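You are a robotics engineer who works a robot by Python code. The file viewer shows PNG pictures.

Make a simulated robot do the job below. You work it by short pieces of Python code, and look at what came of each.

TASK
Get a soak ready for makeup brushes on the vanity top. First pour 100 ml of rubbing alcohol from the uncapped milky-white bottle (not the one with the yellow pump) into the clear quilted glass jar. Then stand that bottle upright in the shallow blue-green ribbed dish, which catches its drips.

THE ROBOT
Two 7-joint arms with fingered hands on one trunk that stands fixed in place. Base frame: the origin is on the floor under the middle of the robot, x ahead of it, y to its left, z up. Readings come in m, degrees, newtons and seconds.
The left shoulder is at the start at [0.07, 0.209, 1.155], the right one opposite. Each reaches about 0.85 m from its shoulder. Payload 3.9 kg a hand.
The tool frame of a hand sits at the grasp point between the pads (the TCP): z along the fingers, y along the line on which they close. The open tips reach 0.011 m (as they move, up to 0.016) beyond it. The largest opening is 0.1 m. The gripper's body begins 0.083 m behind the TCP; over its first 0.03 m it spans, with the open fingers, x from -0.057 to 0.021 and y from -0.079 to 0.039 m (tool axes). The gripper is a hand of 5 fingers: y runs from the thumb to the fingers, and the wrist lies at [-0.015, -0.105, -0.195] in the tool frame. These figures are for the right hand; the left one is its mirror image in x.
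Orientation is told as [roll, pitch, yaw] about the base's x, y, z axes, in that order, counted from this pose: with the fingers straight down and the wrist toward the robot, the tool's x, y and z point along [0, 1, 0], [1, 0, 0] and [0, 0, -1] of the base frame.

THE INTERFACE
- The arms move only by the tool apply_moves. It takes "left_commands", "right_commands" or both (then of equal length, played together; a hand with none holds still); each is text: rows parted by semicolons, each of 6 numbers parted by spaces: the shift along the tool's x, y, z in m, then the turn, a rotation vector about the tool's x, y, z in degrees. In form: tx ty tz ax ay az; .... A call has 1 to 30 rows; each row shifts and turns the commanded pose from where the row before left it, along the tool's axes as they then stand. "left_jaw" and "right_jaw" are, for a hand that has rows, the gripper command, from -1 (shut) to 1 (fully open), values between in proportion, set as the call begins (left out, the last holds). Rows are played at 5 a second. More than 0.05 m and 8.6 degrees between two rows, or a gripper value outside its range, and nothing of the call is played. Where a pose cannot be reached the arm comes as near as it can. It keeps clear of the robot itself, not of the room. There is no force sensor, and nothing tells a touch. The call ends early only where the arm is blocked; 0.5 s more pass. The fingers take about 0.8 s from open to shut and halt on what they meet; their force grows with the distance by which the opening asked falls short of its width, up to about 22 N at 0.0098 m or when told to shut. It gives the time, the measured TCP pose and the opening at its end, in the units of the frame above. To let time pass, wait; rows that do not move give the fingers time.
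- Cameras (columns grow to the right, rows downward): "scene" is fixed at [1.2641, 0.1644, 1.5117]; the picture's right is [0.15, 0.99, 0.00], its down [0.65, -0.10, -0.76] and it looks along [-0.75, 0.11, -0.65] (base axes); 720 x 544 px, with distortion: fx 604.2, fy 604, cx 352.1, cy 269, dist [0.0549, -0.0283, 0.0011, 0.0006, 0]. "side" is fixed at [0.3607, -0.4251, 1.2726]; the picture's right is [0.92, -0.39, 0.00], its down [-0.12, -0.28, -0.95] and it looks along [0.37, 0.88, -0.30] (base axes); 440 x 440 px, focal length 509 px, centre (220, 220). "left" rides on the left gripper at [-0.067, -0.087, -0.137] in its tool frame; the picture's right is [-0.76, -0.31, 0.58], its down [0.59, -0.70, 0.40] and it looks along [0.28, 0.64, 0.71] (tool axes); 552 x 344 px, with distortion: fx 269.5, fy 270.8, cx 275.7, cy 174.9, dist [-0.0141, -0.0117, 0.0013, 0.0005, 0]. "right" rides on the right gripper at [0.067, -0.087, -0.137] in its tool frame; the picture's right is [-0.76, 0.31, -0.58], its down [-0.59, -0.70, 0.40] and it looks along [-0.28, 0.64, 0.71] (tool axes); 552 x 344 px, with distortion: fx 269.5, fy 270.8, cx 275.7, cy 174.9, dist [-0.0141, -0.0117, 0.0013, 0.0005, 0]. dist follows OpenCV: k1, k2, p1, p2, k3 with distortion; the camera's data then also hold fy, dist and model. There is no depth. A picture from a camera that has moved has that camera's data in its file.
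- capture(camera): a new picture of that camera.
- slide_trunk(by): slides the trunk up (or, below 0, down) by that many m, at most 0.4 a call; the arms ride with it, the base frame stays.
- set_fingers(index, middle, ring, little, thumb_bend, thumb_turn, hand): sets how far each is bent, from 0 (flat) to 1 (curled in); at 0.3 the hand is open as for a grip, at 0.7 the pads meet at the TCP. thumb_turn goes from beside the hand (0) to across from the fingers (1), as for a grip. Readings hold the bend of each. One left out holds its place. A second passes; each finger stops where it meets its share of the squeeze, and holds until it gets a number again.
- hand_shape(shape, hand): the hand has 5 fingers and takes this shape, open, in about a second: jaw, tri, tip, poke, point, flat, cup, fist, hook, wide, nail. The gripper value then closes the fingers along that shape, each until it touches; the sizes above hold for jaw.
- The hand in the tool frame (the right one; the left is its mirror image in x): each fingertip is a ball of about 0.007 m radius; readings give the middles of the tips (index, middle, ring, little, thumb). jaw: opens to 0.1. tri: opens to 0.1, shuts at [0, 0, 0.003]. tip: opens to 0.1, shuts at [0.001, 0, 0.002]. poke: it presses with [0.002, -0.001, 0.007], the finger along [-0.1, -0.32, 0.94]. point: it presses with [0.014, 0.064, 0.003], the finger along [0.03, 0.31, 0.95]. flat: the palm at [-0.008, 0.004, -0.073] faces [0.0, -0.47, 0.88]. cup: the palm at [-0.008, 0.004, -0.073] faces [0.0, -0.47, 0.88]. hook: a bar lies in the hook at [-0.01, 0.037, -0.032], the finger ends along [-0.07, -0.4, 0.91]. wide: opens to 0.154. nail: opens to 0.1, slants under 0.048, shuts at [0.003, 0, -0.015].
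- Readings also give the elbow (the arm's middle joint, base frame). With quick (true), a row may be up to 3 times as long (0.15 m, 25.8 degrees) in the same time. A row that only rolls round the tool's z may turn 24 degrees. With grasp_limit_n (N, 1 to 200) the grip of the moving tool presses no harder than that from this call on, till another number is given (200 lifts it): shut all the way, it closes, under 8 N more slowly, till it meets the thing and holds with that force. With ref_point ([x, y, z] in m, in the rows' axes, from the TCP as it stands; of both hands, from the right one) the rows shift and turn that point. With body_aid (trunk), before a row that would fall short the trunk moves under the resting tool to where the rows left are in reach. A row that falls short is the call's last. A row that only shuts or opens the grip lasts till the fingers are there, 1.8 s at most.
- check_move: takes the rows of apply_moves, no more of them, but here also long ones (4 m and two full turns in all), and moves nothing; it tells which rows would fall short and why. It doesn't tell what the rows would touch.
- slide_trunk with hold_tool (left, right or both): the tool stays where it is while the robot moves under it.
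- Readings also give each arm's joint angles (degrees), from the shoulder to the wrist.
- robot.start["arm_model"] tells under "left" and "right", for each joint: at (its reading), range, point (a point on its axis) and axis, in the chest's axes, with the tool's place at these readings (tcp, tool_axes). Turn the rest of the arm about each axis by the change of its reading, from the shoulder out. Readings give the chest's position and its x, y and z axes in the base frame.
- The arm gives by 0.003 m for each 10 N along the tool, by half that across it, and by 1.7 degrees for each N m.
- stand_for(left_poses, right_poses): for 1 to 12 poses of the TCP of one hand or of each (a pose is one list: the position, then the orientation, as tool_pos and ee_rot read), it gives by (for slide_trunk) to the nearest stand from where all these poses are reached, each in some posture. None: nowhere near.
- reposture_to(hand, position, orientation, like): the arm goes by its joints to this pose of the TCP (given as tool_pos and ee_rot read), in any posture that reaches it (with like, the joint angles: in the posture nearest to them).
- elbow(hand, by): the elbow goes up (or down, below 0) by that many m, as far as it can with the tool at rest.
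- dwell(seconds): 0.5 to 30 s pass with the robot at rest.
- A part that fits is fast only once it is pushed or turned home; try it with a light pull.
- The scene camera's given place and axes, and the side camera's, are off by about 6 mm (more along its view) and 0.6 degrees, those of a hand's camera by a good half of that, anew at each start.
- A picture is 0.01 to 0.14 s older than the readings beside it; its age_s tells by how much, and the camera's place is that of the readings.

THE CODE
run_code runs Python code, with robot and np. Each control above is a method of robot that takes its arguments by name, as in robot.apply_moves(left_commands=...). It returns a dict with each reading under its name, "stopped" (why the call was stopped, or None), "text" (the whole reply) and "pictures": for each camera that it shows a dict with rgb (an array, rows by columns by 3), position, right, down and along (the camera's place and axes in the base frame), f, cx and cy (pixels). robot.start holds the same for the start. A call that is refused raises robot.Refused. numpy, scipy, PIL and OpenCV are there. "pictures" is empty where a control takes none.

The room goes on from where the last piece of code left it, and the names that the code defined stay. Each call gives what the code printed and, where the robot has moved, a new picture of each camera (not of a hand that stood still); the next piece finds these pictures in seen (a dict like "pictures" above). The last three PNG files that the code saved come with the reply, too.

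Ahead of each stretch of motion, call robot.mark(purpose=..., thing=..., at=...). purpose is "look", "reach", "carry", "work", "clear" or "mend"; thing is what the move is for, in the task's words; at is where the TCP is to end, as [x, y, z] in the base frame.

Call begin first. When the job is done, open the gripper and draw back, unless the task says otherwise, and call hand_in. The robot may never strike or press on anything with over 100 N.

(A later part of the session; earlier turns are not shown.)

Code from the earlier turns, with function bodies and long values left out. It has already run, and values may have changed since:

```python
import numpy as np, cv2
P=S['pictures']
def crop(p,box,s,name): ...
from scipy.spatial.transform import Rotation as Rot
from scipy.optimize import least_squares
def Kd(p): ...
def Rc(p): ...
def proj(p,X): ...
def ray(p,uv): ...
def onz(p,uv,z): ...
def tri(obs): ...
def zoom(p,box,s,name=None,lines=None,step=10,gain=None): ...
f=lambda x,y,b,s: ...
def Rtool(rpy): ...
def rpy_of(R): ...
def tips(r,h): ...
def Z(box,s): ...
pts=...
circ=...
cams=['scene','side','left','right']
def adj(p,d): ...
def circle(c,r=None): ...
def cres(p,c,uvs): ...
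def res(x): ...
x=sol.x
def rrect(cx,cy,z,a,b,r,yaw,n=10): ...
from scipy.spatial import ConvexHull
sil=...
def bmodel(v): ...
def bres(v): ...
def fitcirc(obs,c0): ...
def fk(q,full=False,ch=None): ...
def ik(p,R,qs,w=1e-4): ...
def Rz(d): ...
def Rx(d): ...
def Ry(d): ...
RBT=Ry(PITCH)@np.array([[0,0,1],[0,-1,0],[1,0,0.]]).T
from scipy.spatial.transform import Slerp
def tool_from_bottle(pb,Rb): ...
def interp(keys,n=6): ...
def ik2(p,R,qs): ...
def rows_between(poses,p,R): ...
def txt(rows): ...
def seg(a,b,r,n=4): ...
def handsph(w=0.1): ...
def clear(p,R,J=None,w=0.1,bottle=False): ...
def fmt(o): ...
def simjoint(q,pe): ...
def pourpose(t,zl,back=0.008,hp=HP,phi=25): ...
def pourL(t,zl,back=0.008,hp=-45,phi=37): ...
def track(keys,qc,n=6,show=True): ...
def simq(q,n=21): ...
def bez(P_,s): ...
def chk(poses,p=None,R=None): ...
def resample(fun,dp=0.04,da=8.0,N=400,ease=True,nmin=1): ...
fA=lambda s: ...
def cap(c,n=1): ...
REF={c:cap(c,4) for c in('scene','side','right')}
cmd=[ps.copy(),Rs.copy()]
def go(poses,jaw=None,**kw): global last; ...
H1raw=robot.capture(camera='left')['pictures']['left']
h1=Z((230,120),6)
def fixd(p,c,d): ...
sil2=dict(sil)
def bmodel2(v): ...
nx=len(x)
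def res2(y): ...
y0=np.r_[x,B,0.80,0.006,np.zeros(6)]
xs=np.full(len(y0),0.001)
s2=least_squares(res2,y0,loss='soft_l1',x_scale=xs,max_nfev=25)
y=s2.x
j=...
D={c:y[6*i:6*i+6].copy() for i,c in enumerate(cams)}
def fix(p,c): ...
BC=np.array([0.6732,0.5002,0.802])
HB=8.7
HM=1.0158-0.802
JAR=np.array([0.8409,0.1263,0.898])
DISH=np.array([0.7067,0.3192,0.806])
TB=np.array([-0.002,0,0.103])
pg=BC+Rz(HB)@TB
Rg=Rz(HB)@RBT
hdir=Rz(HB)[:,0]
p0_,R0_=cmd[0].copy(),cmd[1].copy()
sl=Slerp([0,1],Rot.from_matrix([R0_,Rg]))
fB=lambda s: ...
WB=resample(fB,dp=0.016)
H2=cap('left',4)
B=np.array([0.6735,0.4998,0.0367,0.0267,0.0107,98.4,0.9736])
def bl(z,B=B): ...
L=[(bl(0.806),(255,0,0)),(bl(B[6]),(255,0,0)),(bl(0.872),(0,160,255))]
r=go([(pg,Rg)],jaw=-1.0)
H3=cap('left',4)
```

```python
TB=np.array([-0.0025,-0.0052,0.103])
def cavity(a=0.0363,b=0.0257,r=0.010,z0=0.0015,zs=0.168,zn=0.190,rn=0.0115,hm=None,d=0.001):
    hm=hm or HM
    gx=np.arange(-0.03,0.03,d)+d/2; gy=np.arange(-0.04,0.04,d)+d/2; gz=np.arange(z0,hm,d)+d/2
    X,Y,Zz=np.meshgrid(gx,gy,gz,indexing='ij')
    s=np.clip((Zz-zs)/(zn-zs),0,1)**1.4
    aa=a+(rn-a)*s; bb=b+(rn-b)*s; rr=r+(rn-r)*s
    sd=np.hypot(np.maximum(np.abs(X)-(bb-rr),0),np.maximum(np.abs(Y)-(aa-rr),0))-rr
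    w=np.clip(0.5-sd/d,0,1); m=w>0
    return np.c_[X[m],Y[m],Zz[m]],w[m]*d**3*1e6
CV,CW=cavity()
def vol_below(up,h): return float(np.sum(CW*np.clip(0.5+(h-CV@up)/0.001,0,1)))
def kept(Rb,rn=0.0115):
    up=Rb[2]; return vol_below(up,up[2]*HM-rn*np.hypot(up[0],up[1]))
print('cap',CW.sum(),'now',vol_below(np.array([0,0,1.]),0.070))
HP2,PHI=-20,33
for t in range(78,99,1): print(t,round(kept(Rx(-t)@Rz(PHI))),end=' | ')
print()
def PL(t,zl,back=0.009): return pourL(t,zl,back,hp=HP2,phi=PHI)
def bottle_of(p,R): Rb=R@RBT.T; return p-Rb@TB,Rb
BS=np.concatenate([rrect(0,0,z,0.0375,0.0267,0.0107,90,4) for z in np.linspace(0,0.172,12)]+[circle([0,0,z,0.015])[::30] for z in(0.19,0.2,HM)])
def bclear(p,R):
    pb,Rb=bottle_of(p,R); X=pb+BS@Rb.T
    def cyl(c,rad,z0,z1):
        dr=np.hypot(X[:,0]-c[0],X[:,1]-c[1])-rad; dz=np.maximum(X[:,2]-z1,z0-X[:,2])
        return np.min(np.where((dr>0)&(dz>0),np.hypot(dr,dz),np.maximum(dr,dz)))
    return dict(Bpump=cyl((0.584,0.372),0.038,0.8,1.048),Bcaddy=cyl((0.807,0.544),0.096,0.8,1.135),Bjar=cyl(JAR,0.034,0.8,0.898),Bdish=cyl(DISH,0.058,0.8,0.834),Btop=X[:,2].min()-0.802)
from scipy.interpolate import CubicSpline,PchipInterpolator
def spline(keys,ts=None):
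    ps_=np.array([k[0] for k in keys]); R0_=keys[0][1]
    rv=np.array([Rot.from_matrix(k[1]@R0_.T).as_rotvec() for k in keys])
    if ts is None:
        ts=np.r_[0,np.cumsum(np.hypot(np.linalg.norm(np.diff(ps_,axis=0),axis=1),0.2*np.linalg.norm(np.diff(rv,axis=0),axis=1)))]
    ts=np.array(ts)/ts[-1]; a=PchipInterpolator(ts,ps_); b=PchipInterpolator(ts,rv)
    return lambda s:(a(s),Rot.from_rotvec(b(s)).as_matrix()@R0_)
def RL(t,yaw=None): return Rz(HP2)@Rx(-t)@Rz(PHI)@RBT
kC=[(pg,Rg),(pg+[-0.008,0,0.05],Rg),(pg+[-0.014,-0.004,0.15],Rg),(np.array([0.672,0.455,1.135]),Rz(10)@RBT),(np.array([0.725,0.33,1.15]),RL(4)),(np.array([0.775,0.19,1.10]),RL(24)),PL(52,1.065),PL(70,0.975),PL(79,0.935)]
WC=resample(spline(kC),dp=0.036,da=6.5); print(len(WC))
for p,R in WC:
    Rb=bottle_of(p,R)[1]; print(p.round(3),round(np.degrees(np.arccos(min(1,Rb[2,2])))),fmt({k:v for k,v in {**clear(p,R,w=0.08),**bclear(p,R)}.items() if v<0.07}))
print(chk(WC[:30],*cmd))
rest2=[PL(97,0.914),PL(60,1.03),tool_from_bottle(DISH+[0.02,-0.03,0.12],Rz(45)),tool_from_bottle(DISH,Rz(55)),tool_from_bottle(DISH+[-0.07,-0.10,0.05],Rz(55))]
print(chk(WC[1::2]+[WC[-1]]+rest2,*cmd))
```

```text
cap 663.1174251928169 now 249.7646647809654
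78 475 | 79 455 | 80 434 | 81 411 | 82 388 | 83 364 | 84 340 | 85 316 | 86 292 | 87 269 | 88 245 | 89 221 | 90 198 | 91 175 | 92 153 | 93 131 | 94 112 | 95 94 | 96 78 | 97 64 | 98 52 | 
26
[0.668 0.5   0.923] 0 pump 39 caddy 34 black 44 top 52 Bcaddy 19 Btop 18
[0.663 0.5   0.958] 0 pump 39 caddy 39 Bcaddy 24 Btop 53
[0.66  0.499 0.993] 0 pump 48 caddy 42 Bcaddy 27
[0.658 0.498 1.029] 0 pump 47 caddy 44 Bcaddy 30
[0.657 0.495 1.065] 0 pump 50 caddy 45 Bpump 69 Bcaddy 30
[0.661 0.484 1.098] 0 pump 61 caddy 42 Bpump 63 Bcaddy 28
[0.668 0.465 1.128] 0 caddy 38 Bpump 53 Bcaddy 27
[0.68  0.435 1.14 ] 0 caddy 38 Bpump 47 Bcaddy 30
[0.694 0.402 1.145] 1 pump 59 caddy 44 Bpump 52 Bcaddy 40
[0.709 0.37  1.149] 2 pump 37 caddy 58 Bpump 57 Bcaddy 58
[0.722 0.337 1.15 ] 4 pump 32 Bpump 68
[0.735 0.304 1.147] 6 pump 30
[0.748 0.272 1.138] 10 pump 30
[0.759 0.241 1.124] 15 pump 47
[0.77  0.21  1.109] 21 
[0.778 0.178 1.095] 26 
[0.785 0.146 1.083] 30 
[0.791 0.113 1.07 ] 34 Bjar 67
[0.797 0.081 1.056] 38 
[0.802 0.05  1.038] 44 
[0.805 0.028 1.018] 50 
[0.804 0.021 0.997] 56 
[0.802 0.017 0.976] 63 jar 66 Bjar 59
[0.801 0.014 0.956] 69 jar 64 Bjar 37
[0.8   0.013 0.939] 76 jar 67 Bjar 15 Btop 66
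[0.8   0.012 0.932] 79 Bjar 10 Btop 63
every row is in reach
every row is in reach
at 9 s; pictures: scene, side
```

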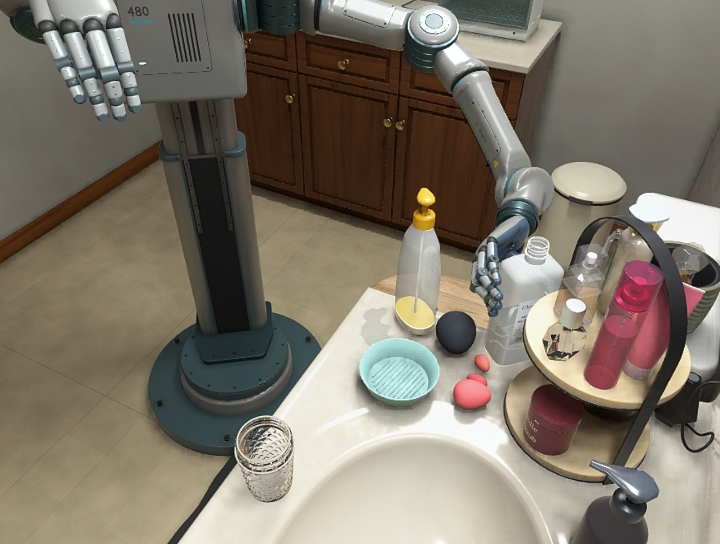

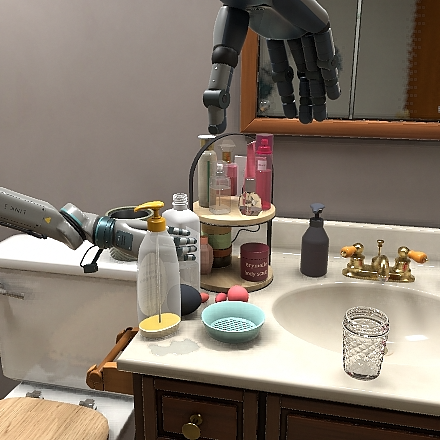

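```python
kC=[(pg,Rg),(pg+[-0.009,0,0.05],Rg),(pg+[-0.016,-0.004,0.15],Rg),(np.array([0.670,0.455,1.145]),Rz(10)@RBT),(np.array([0.725,0.33,1.165]),RL(4)),(np.array([0.775,0.19,1.115]),RL(22)),PL(50,1.075),PL(70,0.972)]
WC=resample(spline(kC),dp=0.033,da=6.0); print(len(WC))
m={}
for p,R in WC:
    for k,v in {**clear(p,R,w=0.08),**bclear(p,R)}.items(): m[k]=min(m.get(k,9),v)
print(fmt(m)); c=chk(WC,*cmd); print(c)
if len(WC)<=30 and 'every row' in c:
    robot.mark(purpose='carry',thing='uncapped milky-white bottle',at=[float(v) for v in WC[-1][0].round(3)])
    r=go(WC); print(r['left_fingertips'],r['left_elbow'])
```

```text
28
pump 39 caddy 34 pot 146 black 42 jar 64 dish 103 top 50 wall 235 right 75 Bpump 45 Bcaddy 19 Bjar 32 Bdish 94 Btop 16
every row is in reach
t 14.8 stopped None pos [0.8048 0.0121 0.9523] err mm [ 4.  -1.8  1.1] deg [-0.32 -0.08  0.27] w 0.0652 q [89.7, 17.4, 55.1, 57.2, -67.8, 36.1, -32.9] chest [0.0, -0.0003, 1.1538]
[[-0.0062, 0.0377, 0.0044], [0.0107, 0.0385, 0.0034], [0.0269, 0.0381, 0.0006], [0.0436, 0.0444, -0.0156], [-0.0004, -0.0471, 0.0037]] [0.3561, 0.2692, 1.1344]
at 15 s; pictures: scene, left, side
```

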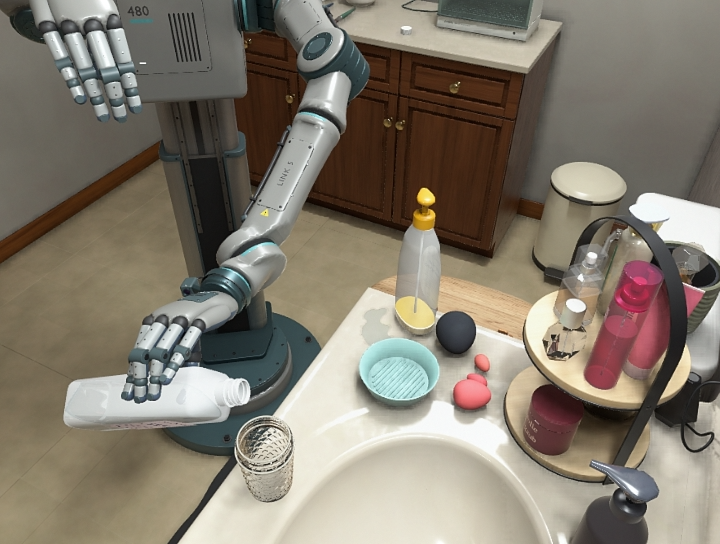

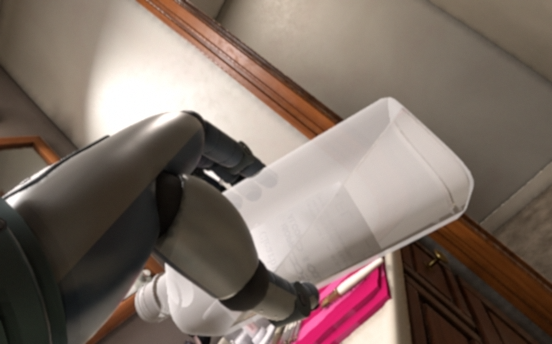

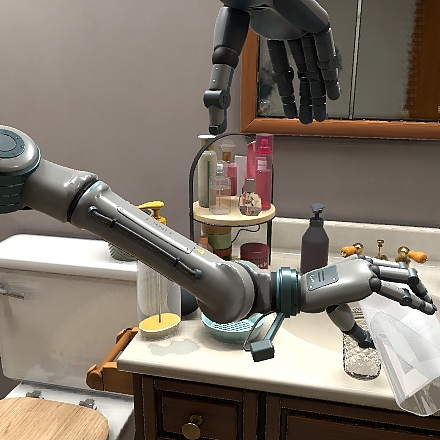

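```python
def meas(r=None):
    r=r or last; return np.array(r['left_tool_pos']),Rtool(r['left_ee_rot'])
def blines(pb,Rb):
    T=lambda A:pb+A@Rb.T
    o=[(T(rrect(0,0,z,0.0372,0.0267,0.0107,90)),(255,0,0)) for z in(0.003,0.1716)]
    o.append((T(circle([0,0,HM,0.0128])),(0,255,0)))
    return o
pb,Rb=bottle_of(*meas())
H4=cap('left',4); S4=cap('scene',4); R4=cap('right',4)
LJ=[(circle([*JAR,0.0306]),(0,160,255))]
zoom(H4,(100,60,500,344),3.8,'a.png',blines(pb,Rb),step=20)
zoom(S4,(50,320,310,510),6,'b.png',blines(pb,Rb)+LJ,step=20)
zoom(R4,(150,100,330,260),7,'c.png',blines(pb,Rb)+LJ,step=20)
print(last['left_bend'])
```

```text
[0.45, 0.45, 0.45, 0.41, 0.41, 0.99]
at 15 s; pictures: a.png, b.png, c.png
```

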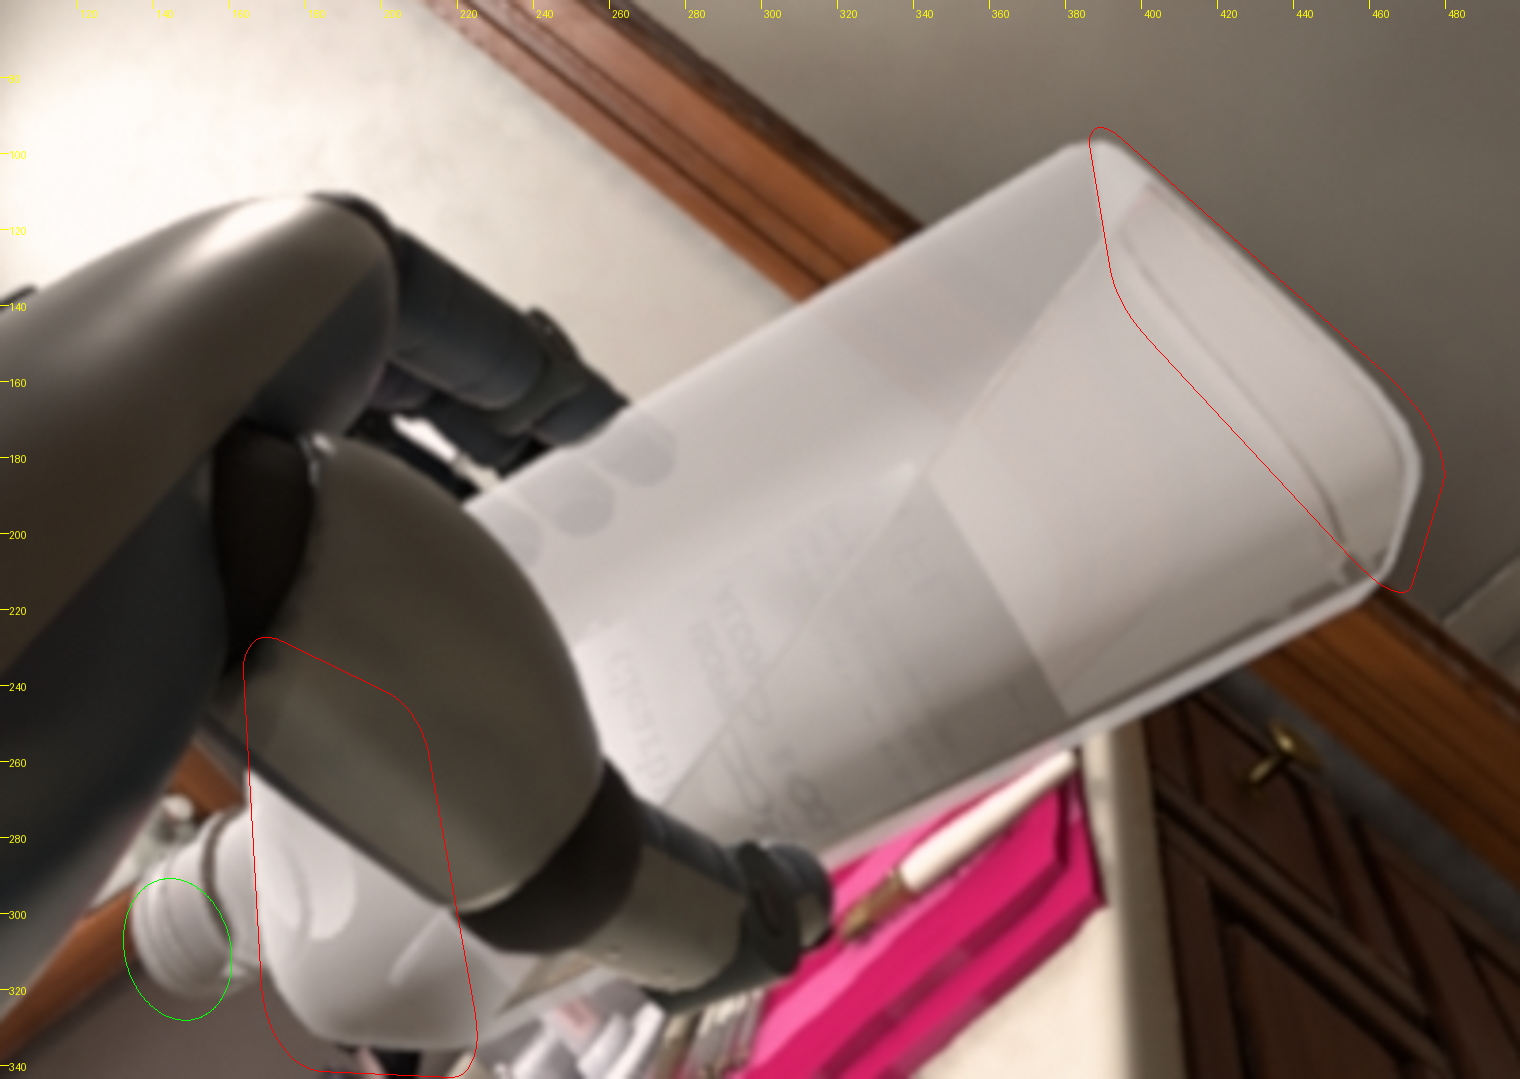

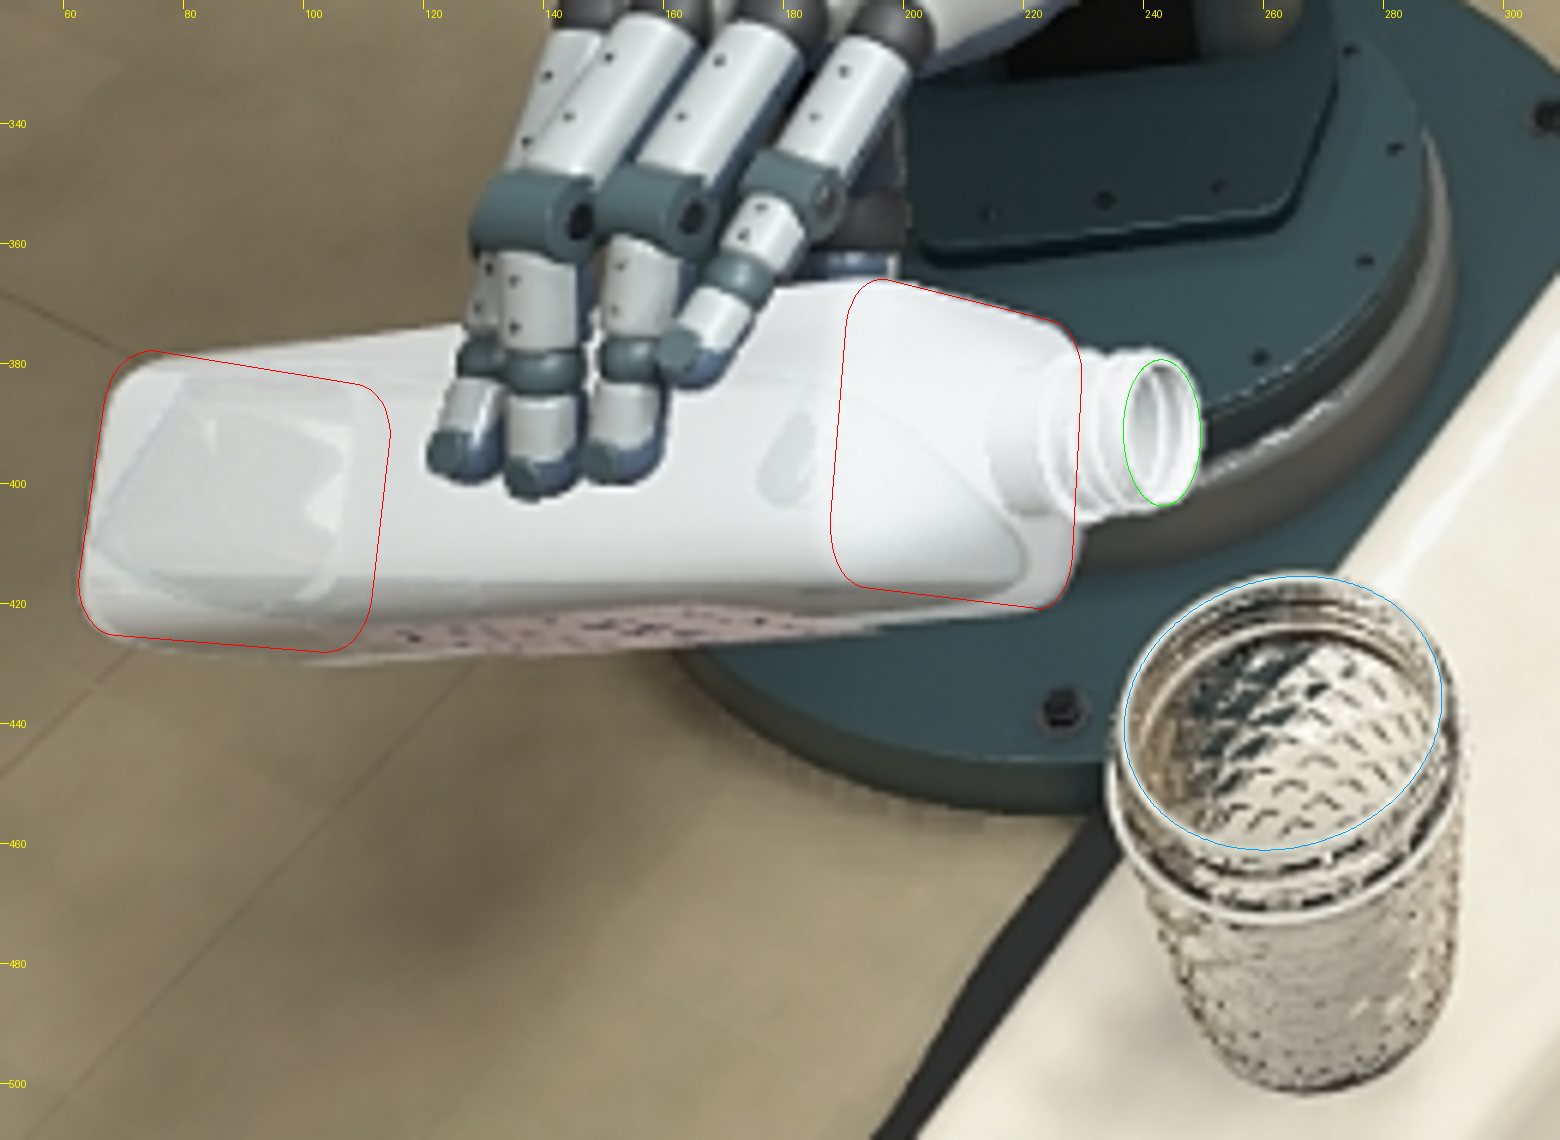

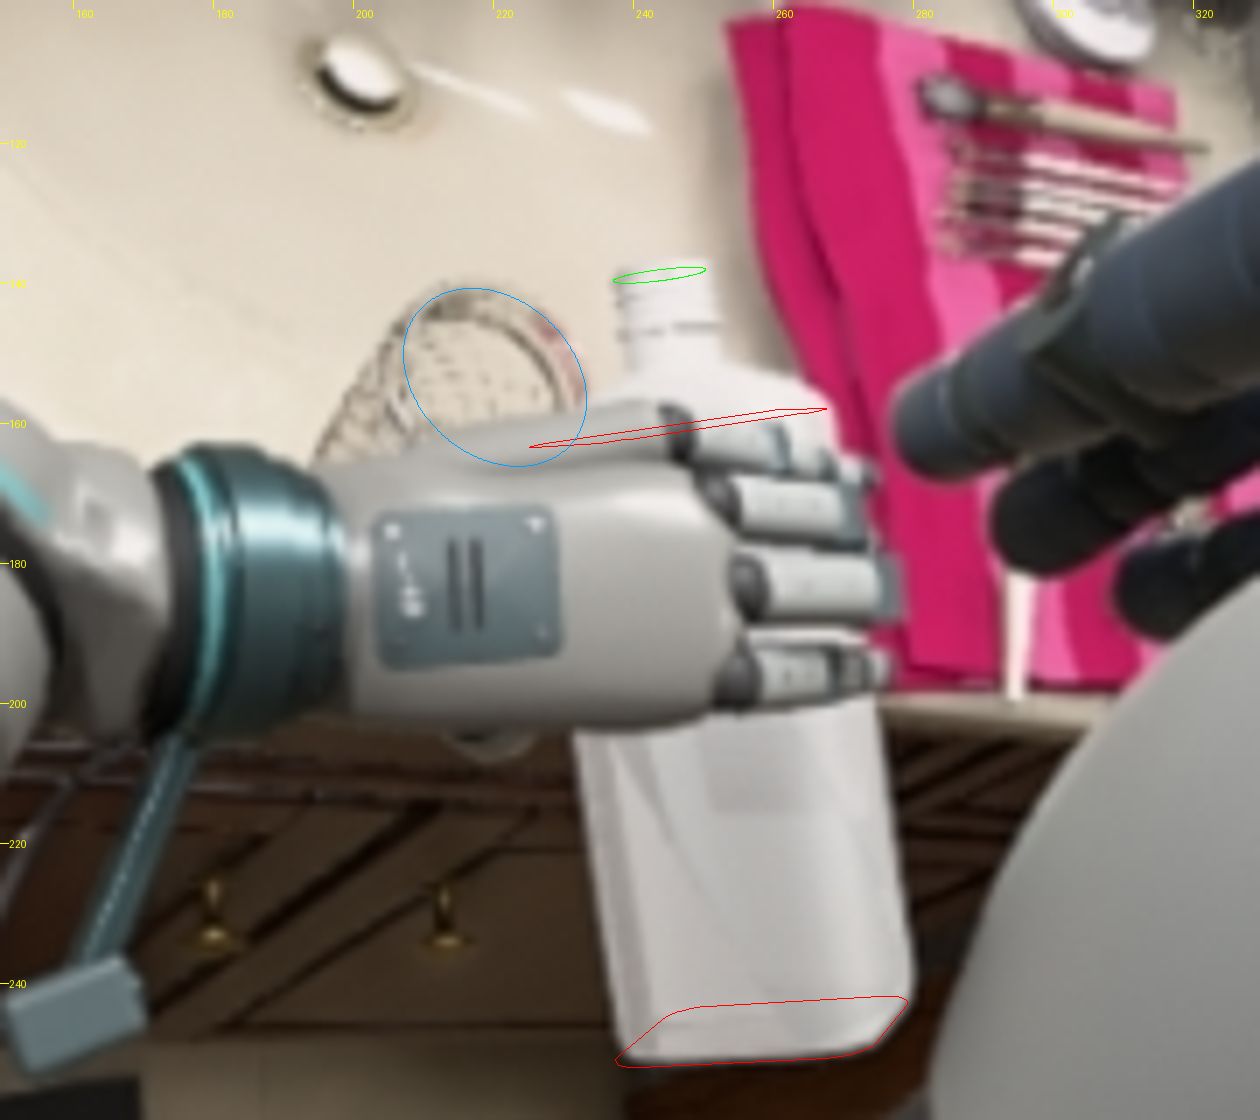

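```python
h4=Z((100,60),3.8); s4=Z((50,320),6); r4=Z((150,100),7)
sil4=[(H4,h4((480,500),(700,361),(900,246),(1060,153),(1100,141),(1160,180),(1280,293),(1380,392),(1421,470),(1395,570),(1360,606),(1200,680),(1000,778),(860,848),(420,1048),(330,1040),(140,945),(190,990))),
      (S4,s4((160,356),(105,400),(85,560),(110,635),(330,663),(600,651),(900,625),(1040,605),(880,280),(800,286),(440,327),(1203,430),(1185,362),(1190,490))),
      (R4,r4((575,740),(595,880),(617,1030),(700,1062),(850,1052),(915,970),(897,830),(880,710),(830,412),(660,266),(700,260)))]
def bm(a=0.0370,b=0.0267,r=0.0107,fl=0.005):
    o=[rrect(0,0,0.1716,a,b,r,90),circle([0,0,HM,0.0135])[::15]]
    for t in np.radians([0,30,60,90]):
        k=fl*(1-np.sin(t)); o.append(rrect(0,0,fl*(1-np.cos(t)),a-k,b-k,max(r-k,0.001),90))
    return np.concatenate(o)
def fres(v,verbose=False):
    pb2=pb+Rb@v[:3]; Rb2=Rb@Rot.from_rotvec(v[3:6]).as_matrix(); M=pb2+bm(*v[6:9])@Rb2.T; o=[]
    for k,(p,uv) in enumerate(sil4):
        if k==0: p=adj(p,np.r_[v[9:15]])
        h=ConvexHull(proj(p,M)).equations; o+=[np.max(h[:,:2]@u+h[:,2])/0.6 for u in uv]
    return np.r_[o,v[9:12]/0.0012,v[12:15]/np.radians(0.25),(v[8]-0.0107)/0.002]
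s=least_squares(fres,np.r_[np.zeros(6),0.037,0.0267,0.0107,np.zeros(6)],x_scale=0.001,loss='soft_l1')
v=s.x; print((v[:3]*1000).round(1),np.degrees(v[3:6]).round(2),(v[6:9]*1000).round(1),(v[9:12]*1000).round(1),np.degrees(v[12:]).round(2)); print(s.fun.round(1))
pb2=pb+Rb@v[:3]; Rb2=Rb@Rot.from_rotvec(v[3:6]).as_matrix()
print('tilt',np.degrees(np.arccos(Rb2[2,2])),'mouth',pb2+Rb2[:,2]*HM)
Hc=adj(H4,v[9:15]); print('cam',Hc['position'])
for uv in h4((1150,185),(1120,228),(990,385),(925,470),(800,632),(670,800),(530,975)):
    o,d=ray(Hc,uv); print(np.round(uv,1),d.round(3),[round((o+d*t)[2],4) for t in (0.13,0.16,0.19)])
for zl in (0.940,0.944,0.948,0.952): print(zl,vol_below(Rb2[2],zl-pb2[2]))
```

```text
[ 2.2 -0.9  2. ] [ 0.6  -0.6  -1.15] [38.3 26.5 12.4] [-2.9  1.9 -0.4] [-0.18  0.02  0.32]
[-2.3  1.4  0.5  0.1 -1.2 -0.2  0.4 -0.4 -0.   1.1  1.  -0.7 -0.8 -0.2  0.3 -0.7  0.  -0.1  0.9  0.5 -1.4 -0.6  0.1  2.1  1.  -1.6 -0.7  0.1  0.1 -0.1  1.   0.1  0.6
  0.3 -0.1  0.5 -0.3  1.   1.   0.6 -2.1 -1.  -0.4 -2.4  1.6 -0.3 -0.7  0.1  1.3  0.9]
tilt 69.44470035618363 mouth [0.84171548 0.11277175 0.9874782 ]
cam [0.62657132 0.03232247 0.94370563]
[402.1 108.2] [ 0.771 -0.637 -0.021] [np.float64(0.941), np.float64(0.9404), np.float64(0.9398)]
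[394.2 119.5] [ 0.797 -0.604 -0.025] [np.float64(0.9404), np.float64(0.9396), np.float64(0.9389)]
[360.  160.8] [ 0.89  -0.455 -0.029] [np.float64(0.9399), np.float64(0.939), np.float64(0.9381)]
[342.9 183.2] [ 0.93  -0.365 -0.035] [np.float64(0.9391), np.float64(0.9381), np.float64(0.937)]
[310.  225.8] [ 0.983 -0.178 -0.045] [np.float64(0.9379), np.float64(0.9366), np.float64(0.9352)]
[275.8 270. ] [ 0.998  0.017 -0.053] [np.float64(0.9369), np.float64(0.9353), np.float64(0.9337)]
[239.  316.1] [ 0.978  0.203 -0.055] [np.float64(0.9365), np.float64(0.9348), np.float64(0.9332)]
0.94 283.511810038111
0.944 321.69592614190026
0.948 359.9095520917461
0.952 397.2746200414316
at 15 s; pictures: none, as the robot has not moved
```

```python
pm,Rm=meas()
RBT=Rb2.T@Rm; TB=Rb2.T@(pm-pb2); print(TB.round(4))
cmd[0],cmd[1]=pm.copy(),Rm.copy()
# heading and spin as they stand
ax=Rb2[:,2]; HP2=np.degrees(np.arctan2(ax[1],ax[0]))-90; T0=np.degrees(np.arccos(ax[2]))
M=(Rz(HP2)@Rx(-T0)).T@Rb2; PHI=np.degrees(np.arctan2(M[1,0],M[0,0])); print(HP2,T0,PHI)
def PL(t,zl,back=0.009): return pourL(t,zl,back,hp=HP2,phi=PHI)
kD=[(pm,Rm),PL(78,0.945),PL(85,0.925)]
fD=spline(kD); WD=[fD(s) for s in (0.1,0.28,0.48,0.66,0.8,0.91,0.97,1.0)]
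for p,R in WD: print(p.round(3),fmt({k:v for k,v in {**clear(p,R,w=0.08),**bclear(p,R)}.items() if v<0.07}))
c=chk(WD+[PL(95,0.916)],*cmd); print(c)
if 'every row' in c:
    robot.mark(purpose='work',thing='pour rubbing alcohol into the quilted glass jar',at=[float(v) for v in WD[-1][0].round(3)])
    r=go(WD)
    pb,Rb=bottle_of(*meas()); print('tilt',np.degrees(np.arccos(Rb[2,2])),'mouth',pb+Rb[:,2]*HM)
    H5=cap('left',3); S5=cap('scene',4); R5=cap('right',4); D5=cap('side',4)
    zoom(S5,(50,320,310,510),6,'a.png',blines(pb,Rb)+LJ,step=20)
    zoom(R5,(150,100,330,260),7,'b.png',blines(pb,Rb)+LJ,step=20)
    zoom(D5,(300,250,440,400),7,'c.png',blines(pb,Rb)+LJ,step=20)
```

```text
[-0.0035 -0.0034  0.1011]
-19.464956077390312 69.44470035618363 31.580052873205247
[0.803 0.012 0.949] jar 65 Bjar 31
[0.801 0.011 0.945] jar 68 Bjar 23 Btop 69
[0.799 0.011 0.94 ] Bjar 16 Btop 69
[0.799 0.011 0.937] Bjar 12
[0.799 0.011 0.935] Bjar 12
[0.799 0.011 0.933] Bjar 13
[0.799 0.011 0.933] Bjar 14
[0.799 0.011 0.932] Bjar 14
every row is in reach
t 16.7 stopped None pos [0.7977 0.0133 0.9306] err mm [-1.1  2.4 -1.7] deg [ 0.25  0.23 -0.21] w 0.0614 q [85.5, 17.4, 56.1, 55.0, -72.4, 40.8, -17.8] chest [0.0, -0.0003, 1.1538]
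tilt 84.8422928213626 mouth [0.83686696 0.11899489 0.93604065]
at 23 s; pictures: scene, left, side, a.png, b.png, c.png
```

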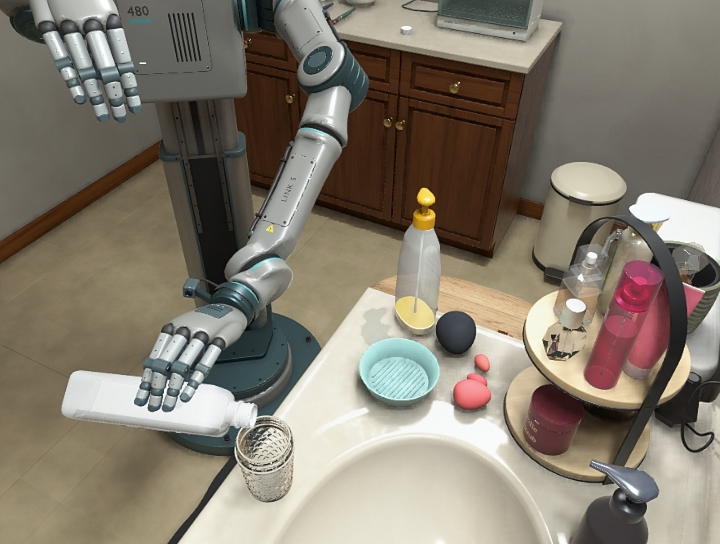

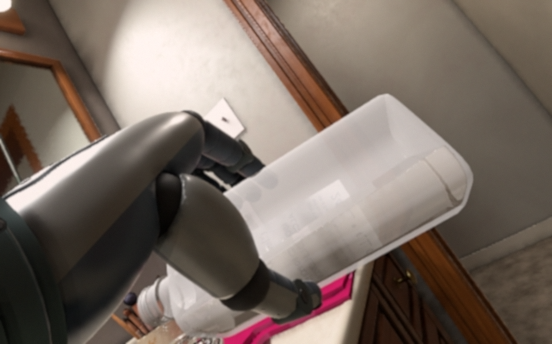

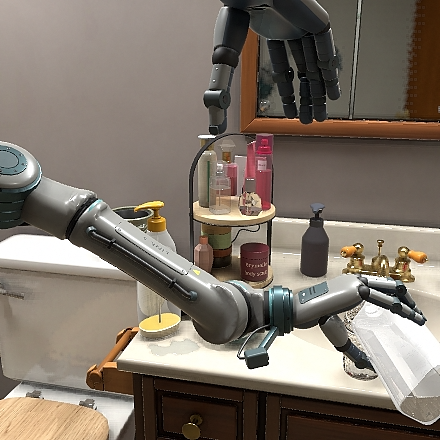

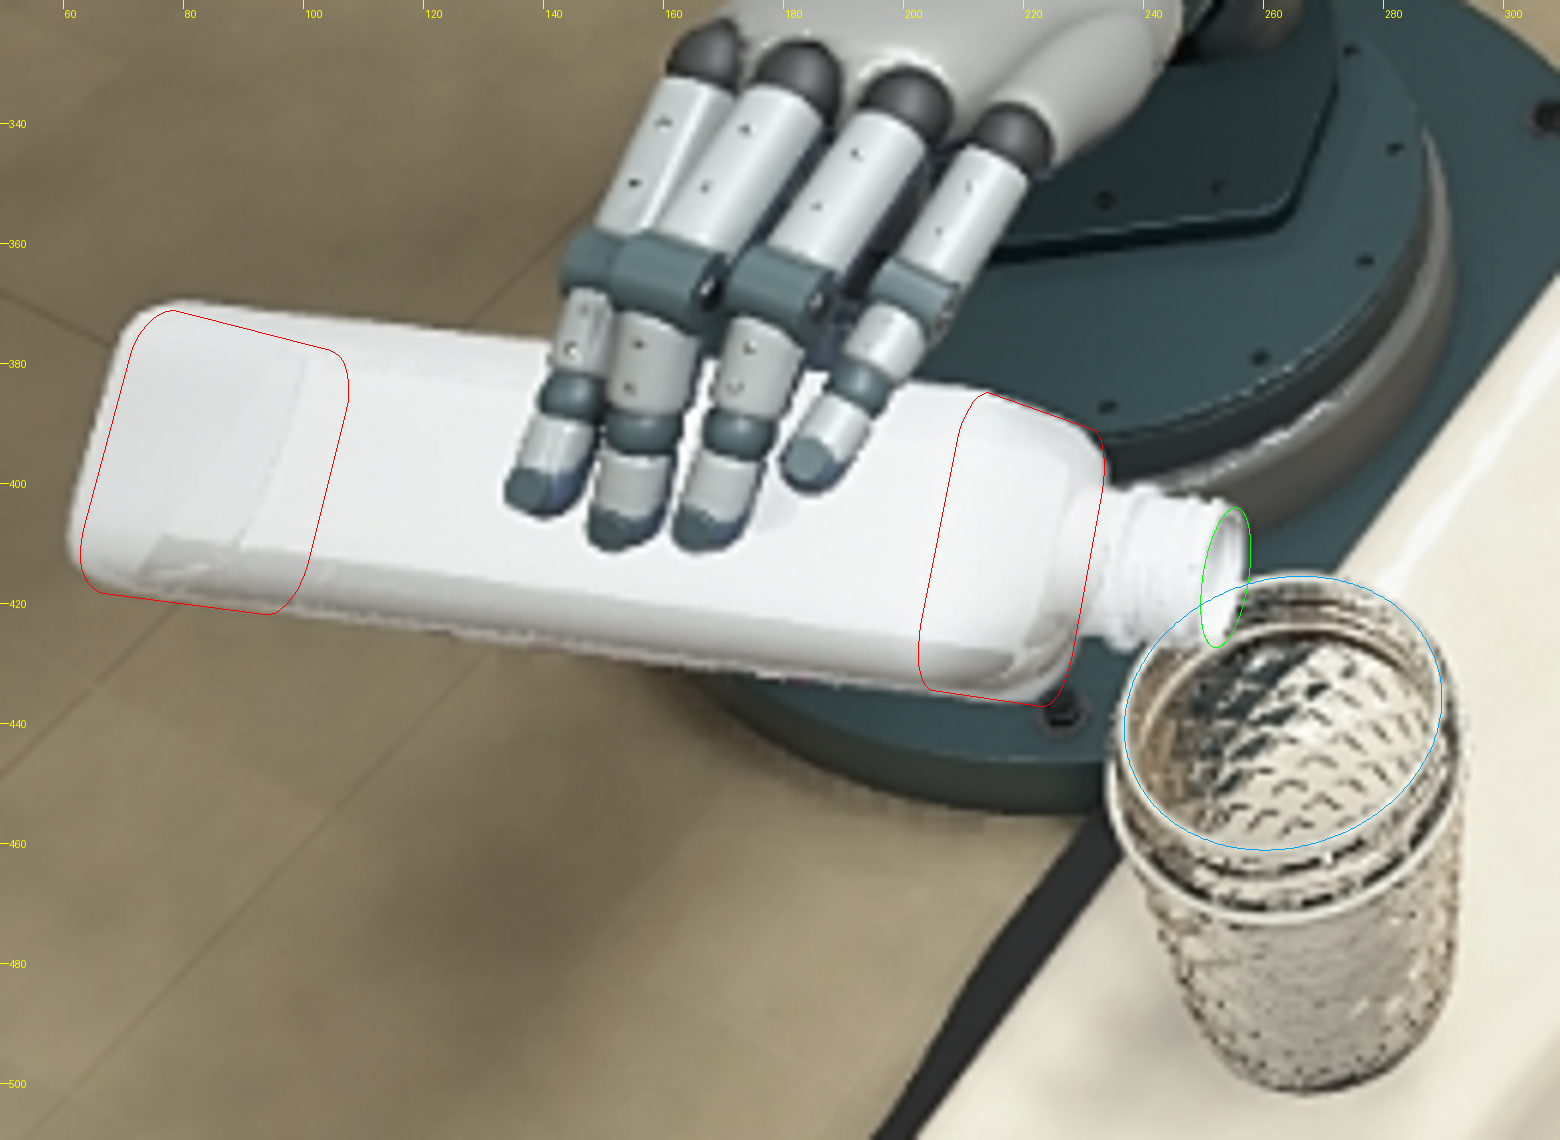

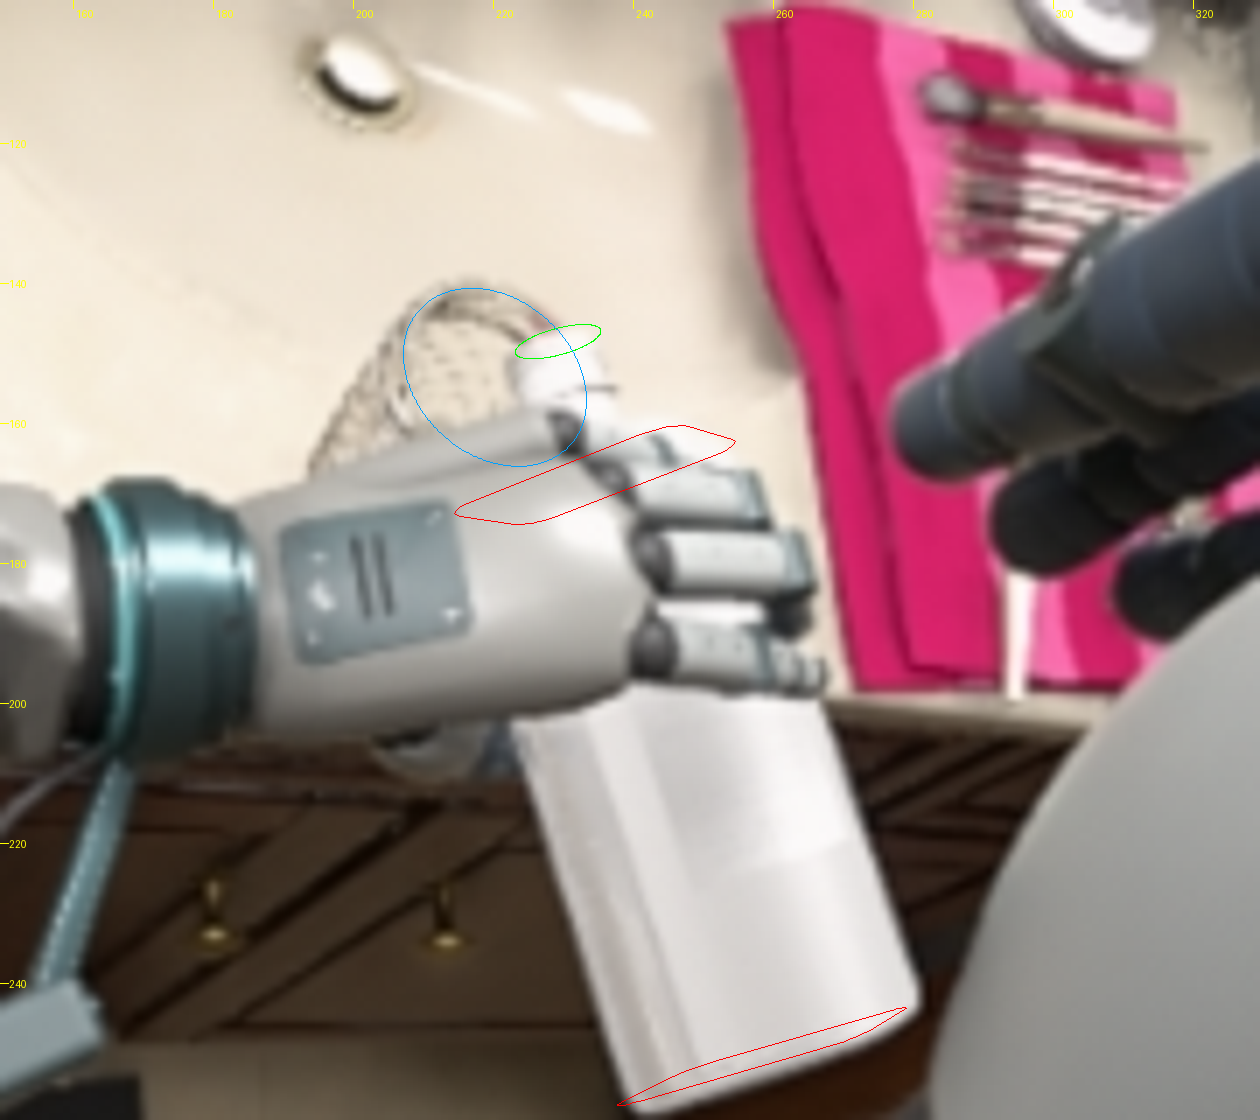

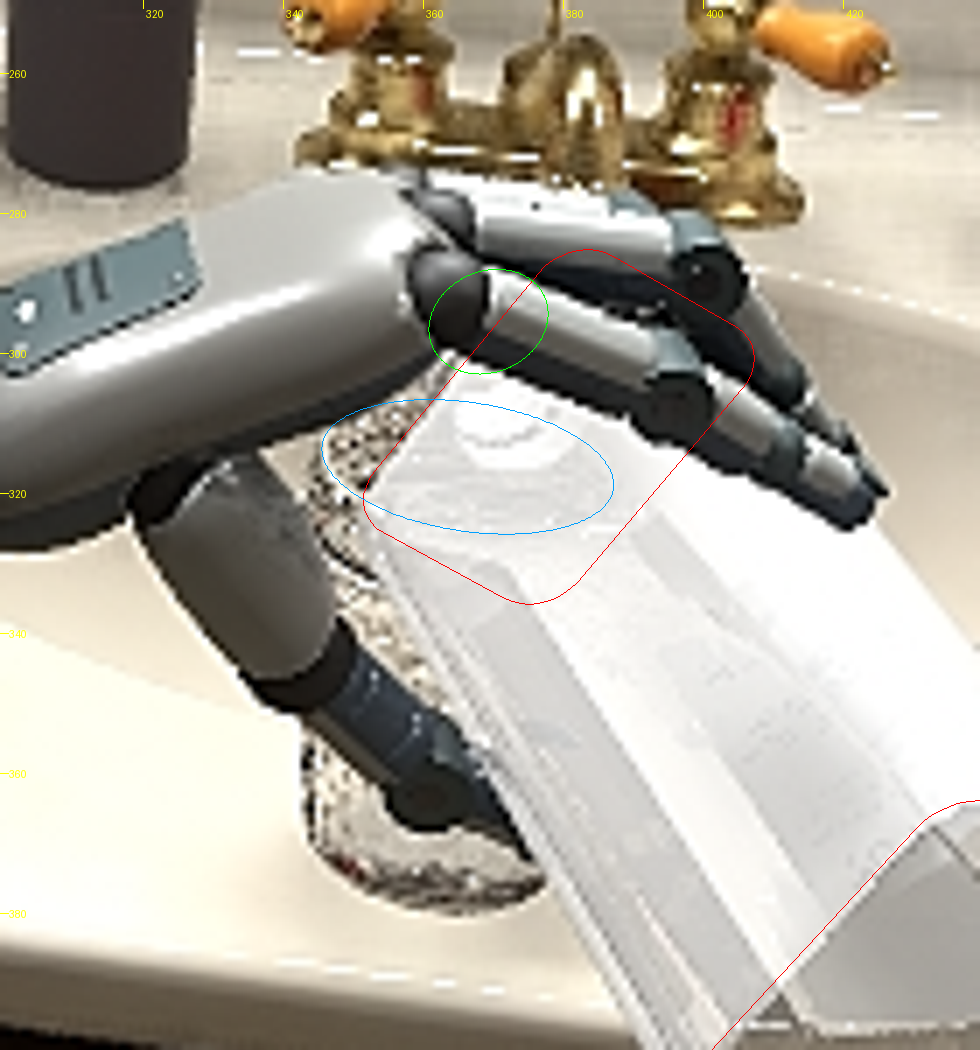

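```python
print(last['left_fingertips'],last['left_bend'])
r=robot.dwell(seconds=0.5); last=r; print(r['time'],r['left_grip_width'],r['left_fingertips'],r['left_bend'],r['left_tool_pos'],r['left_ee_rot'])
H5b=cap('left',2)
def edges(p):
    g=cv2.GaussianBlur(p['f32'].mean(2),(0,0),0.8); return np.hypot(cv2.Sobel(g,cv2.CV_32F,1,0),cv2.Sobel(g,cv2.CV_32F,0,1))
e=np.stack([edges(H3),edges(H4),edges(H5b)],2); e=np.clip(e*3,0,255).astype(np.uint8)
q=dict(H5b); q['rgb']=e
zoom(q,(100,60,500,344),3.8,'a.png',step=20)
zoom(H5b,(100,60,500,344),3.8,'b.png',step=20,gain=(90,230))
```

```text
[[-0.0066, 0.0377, 0.0038], [0.0112, 0.0372, 0.0034], [0.0269, 0.0381, 0.0006], [0.0435, 0.0379, -0.0135], [-0.0009, -0.0475, 0.0044]] [0.46, 0.46, 0.46, 0.46, 0.42, 0.98]
23.5 0.061 [[-0.0066, 0.0377, 0.0038], [0.0112, 0.0372, 0.0034], [0.0272, 0.0375, 0.0015], [0.0435, 0.0379, -0.0135], [-0.0009, -0.0475, 0.0044]] [0.46, 0.46, 0.46, 0.47, 0.42, 0.98] [0.7978, 0.0135, 0.9308] [-2.0, -56.7, -26.4]
at 23 s; pictures: scene, side, a.png, b.png
```

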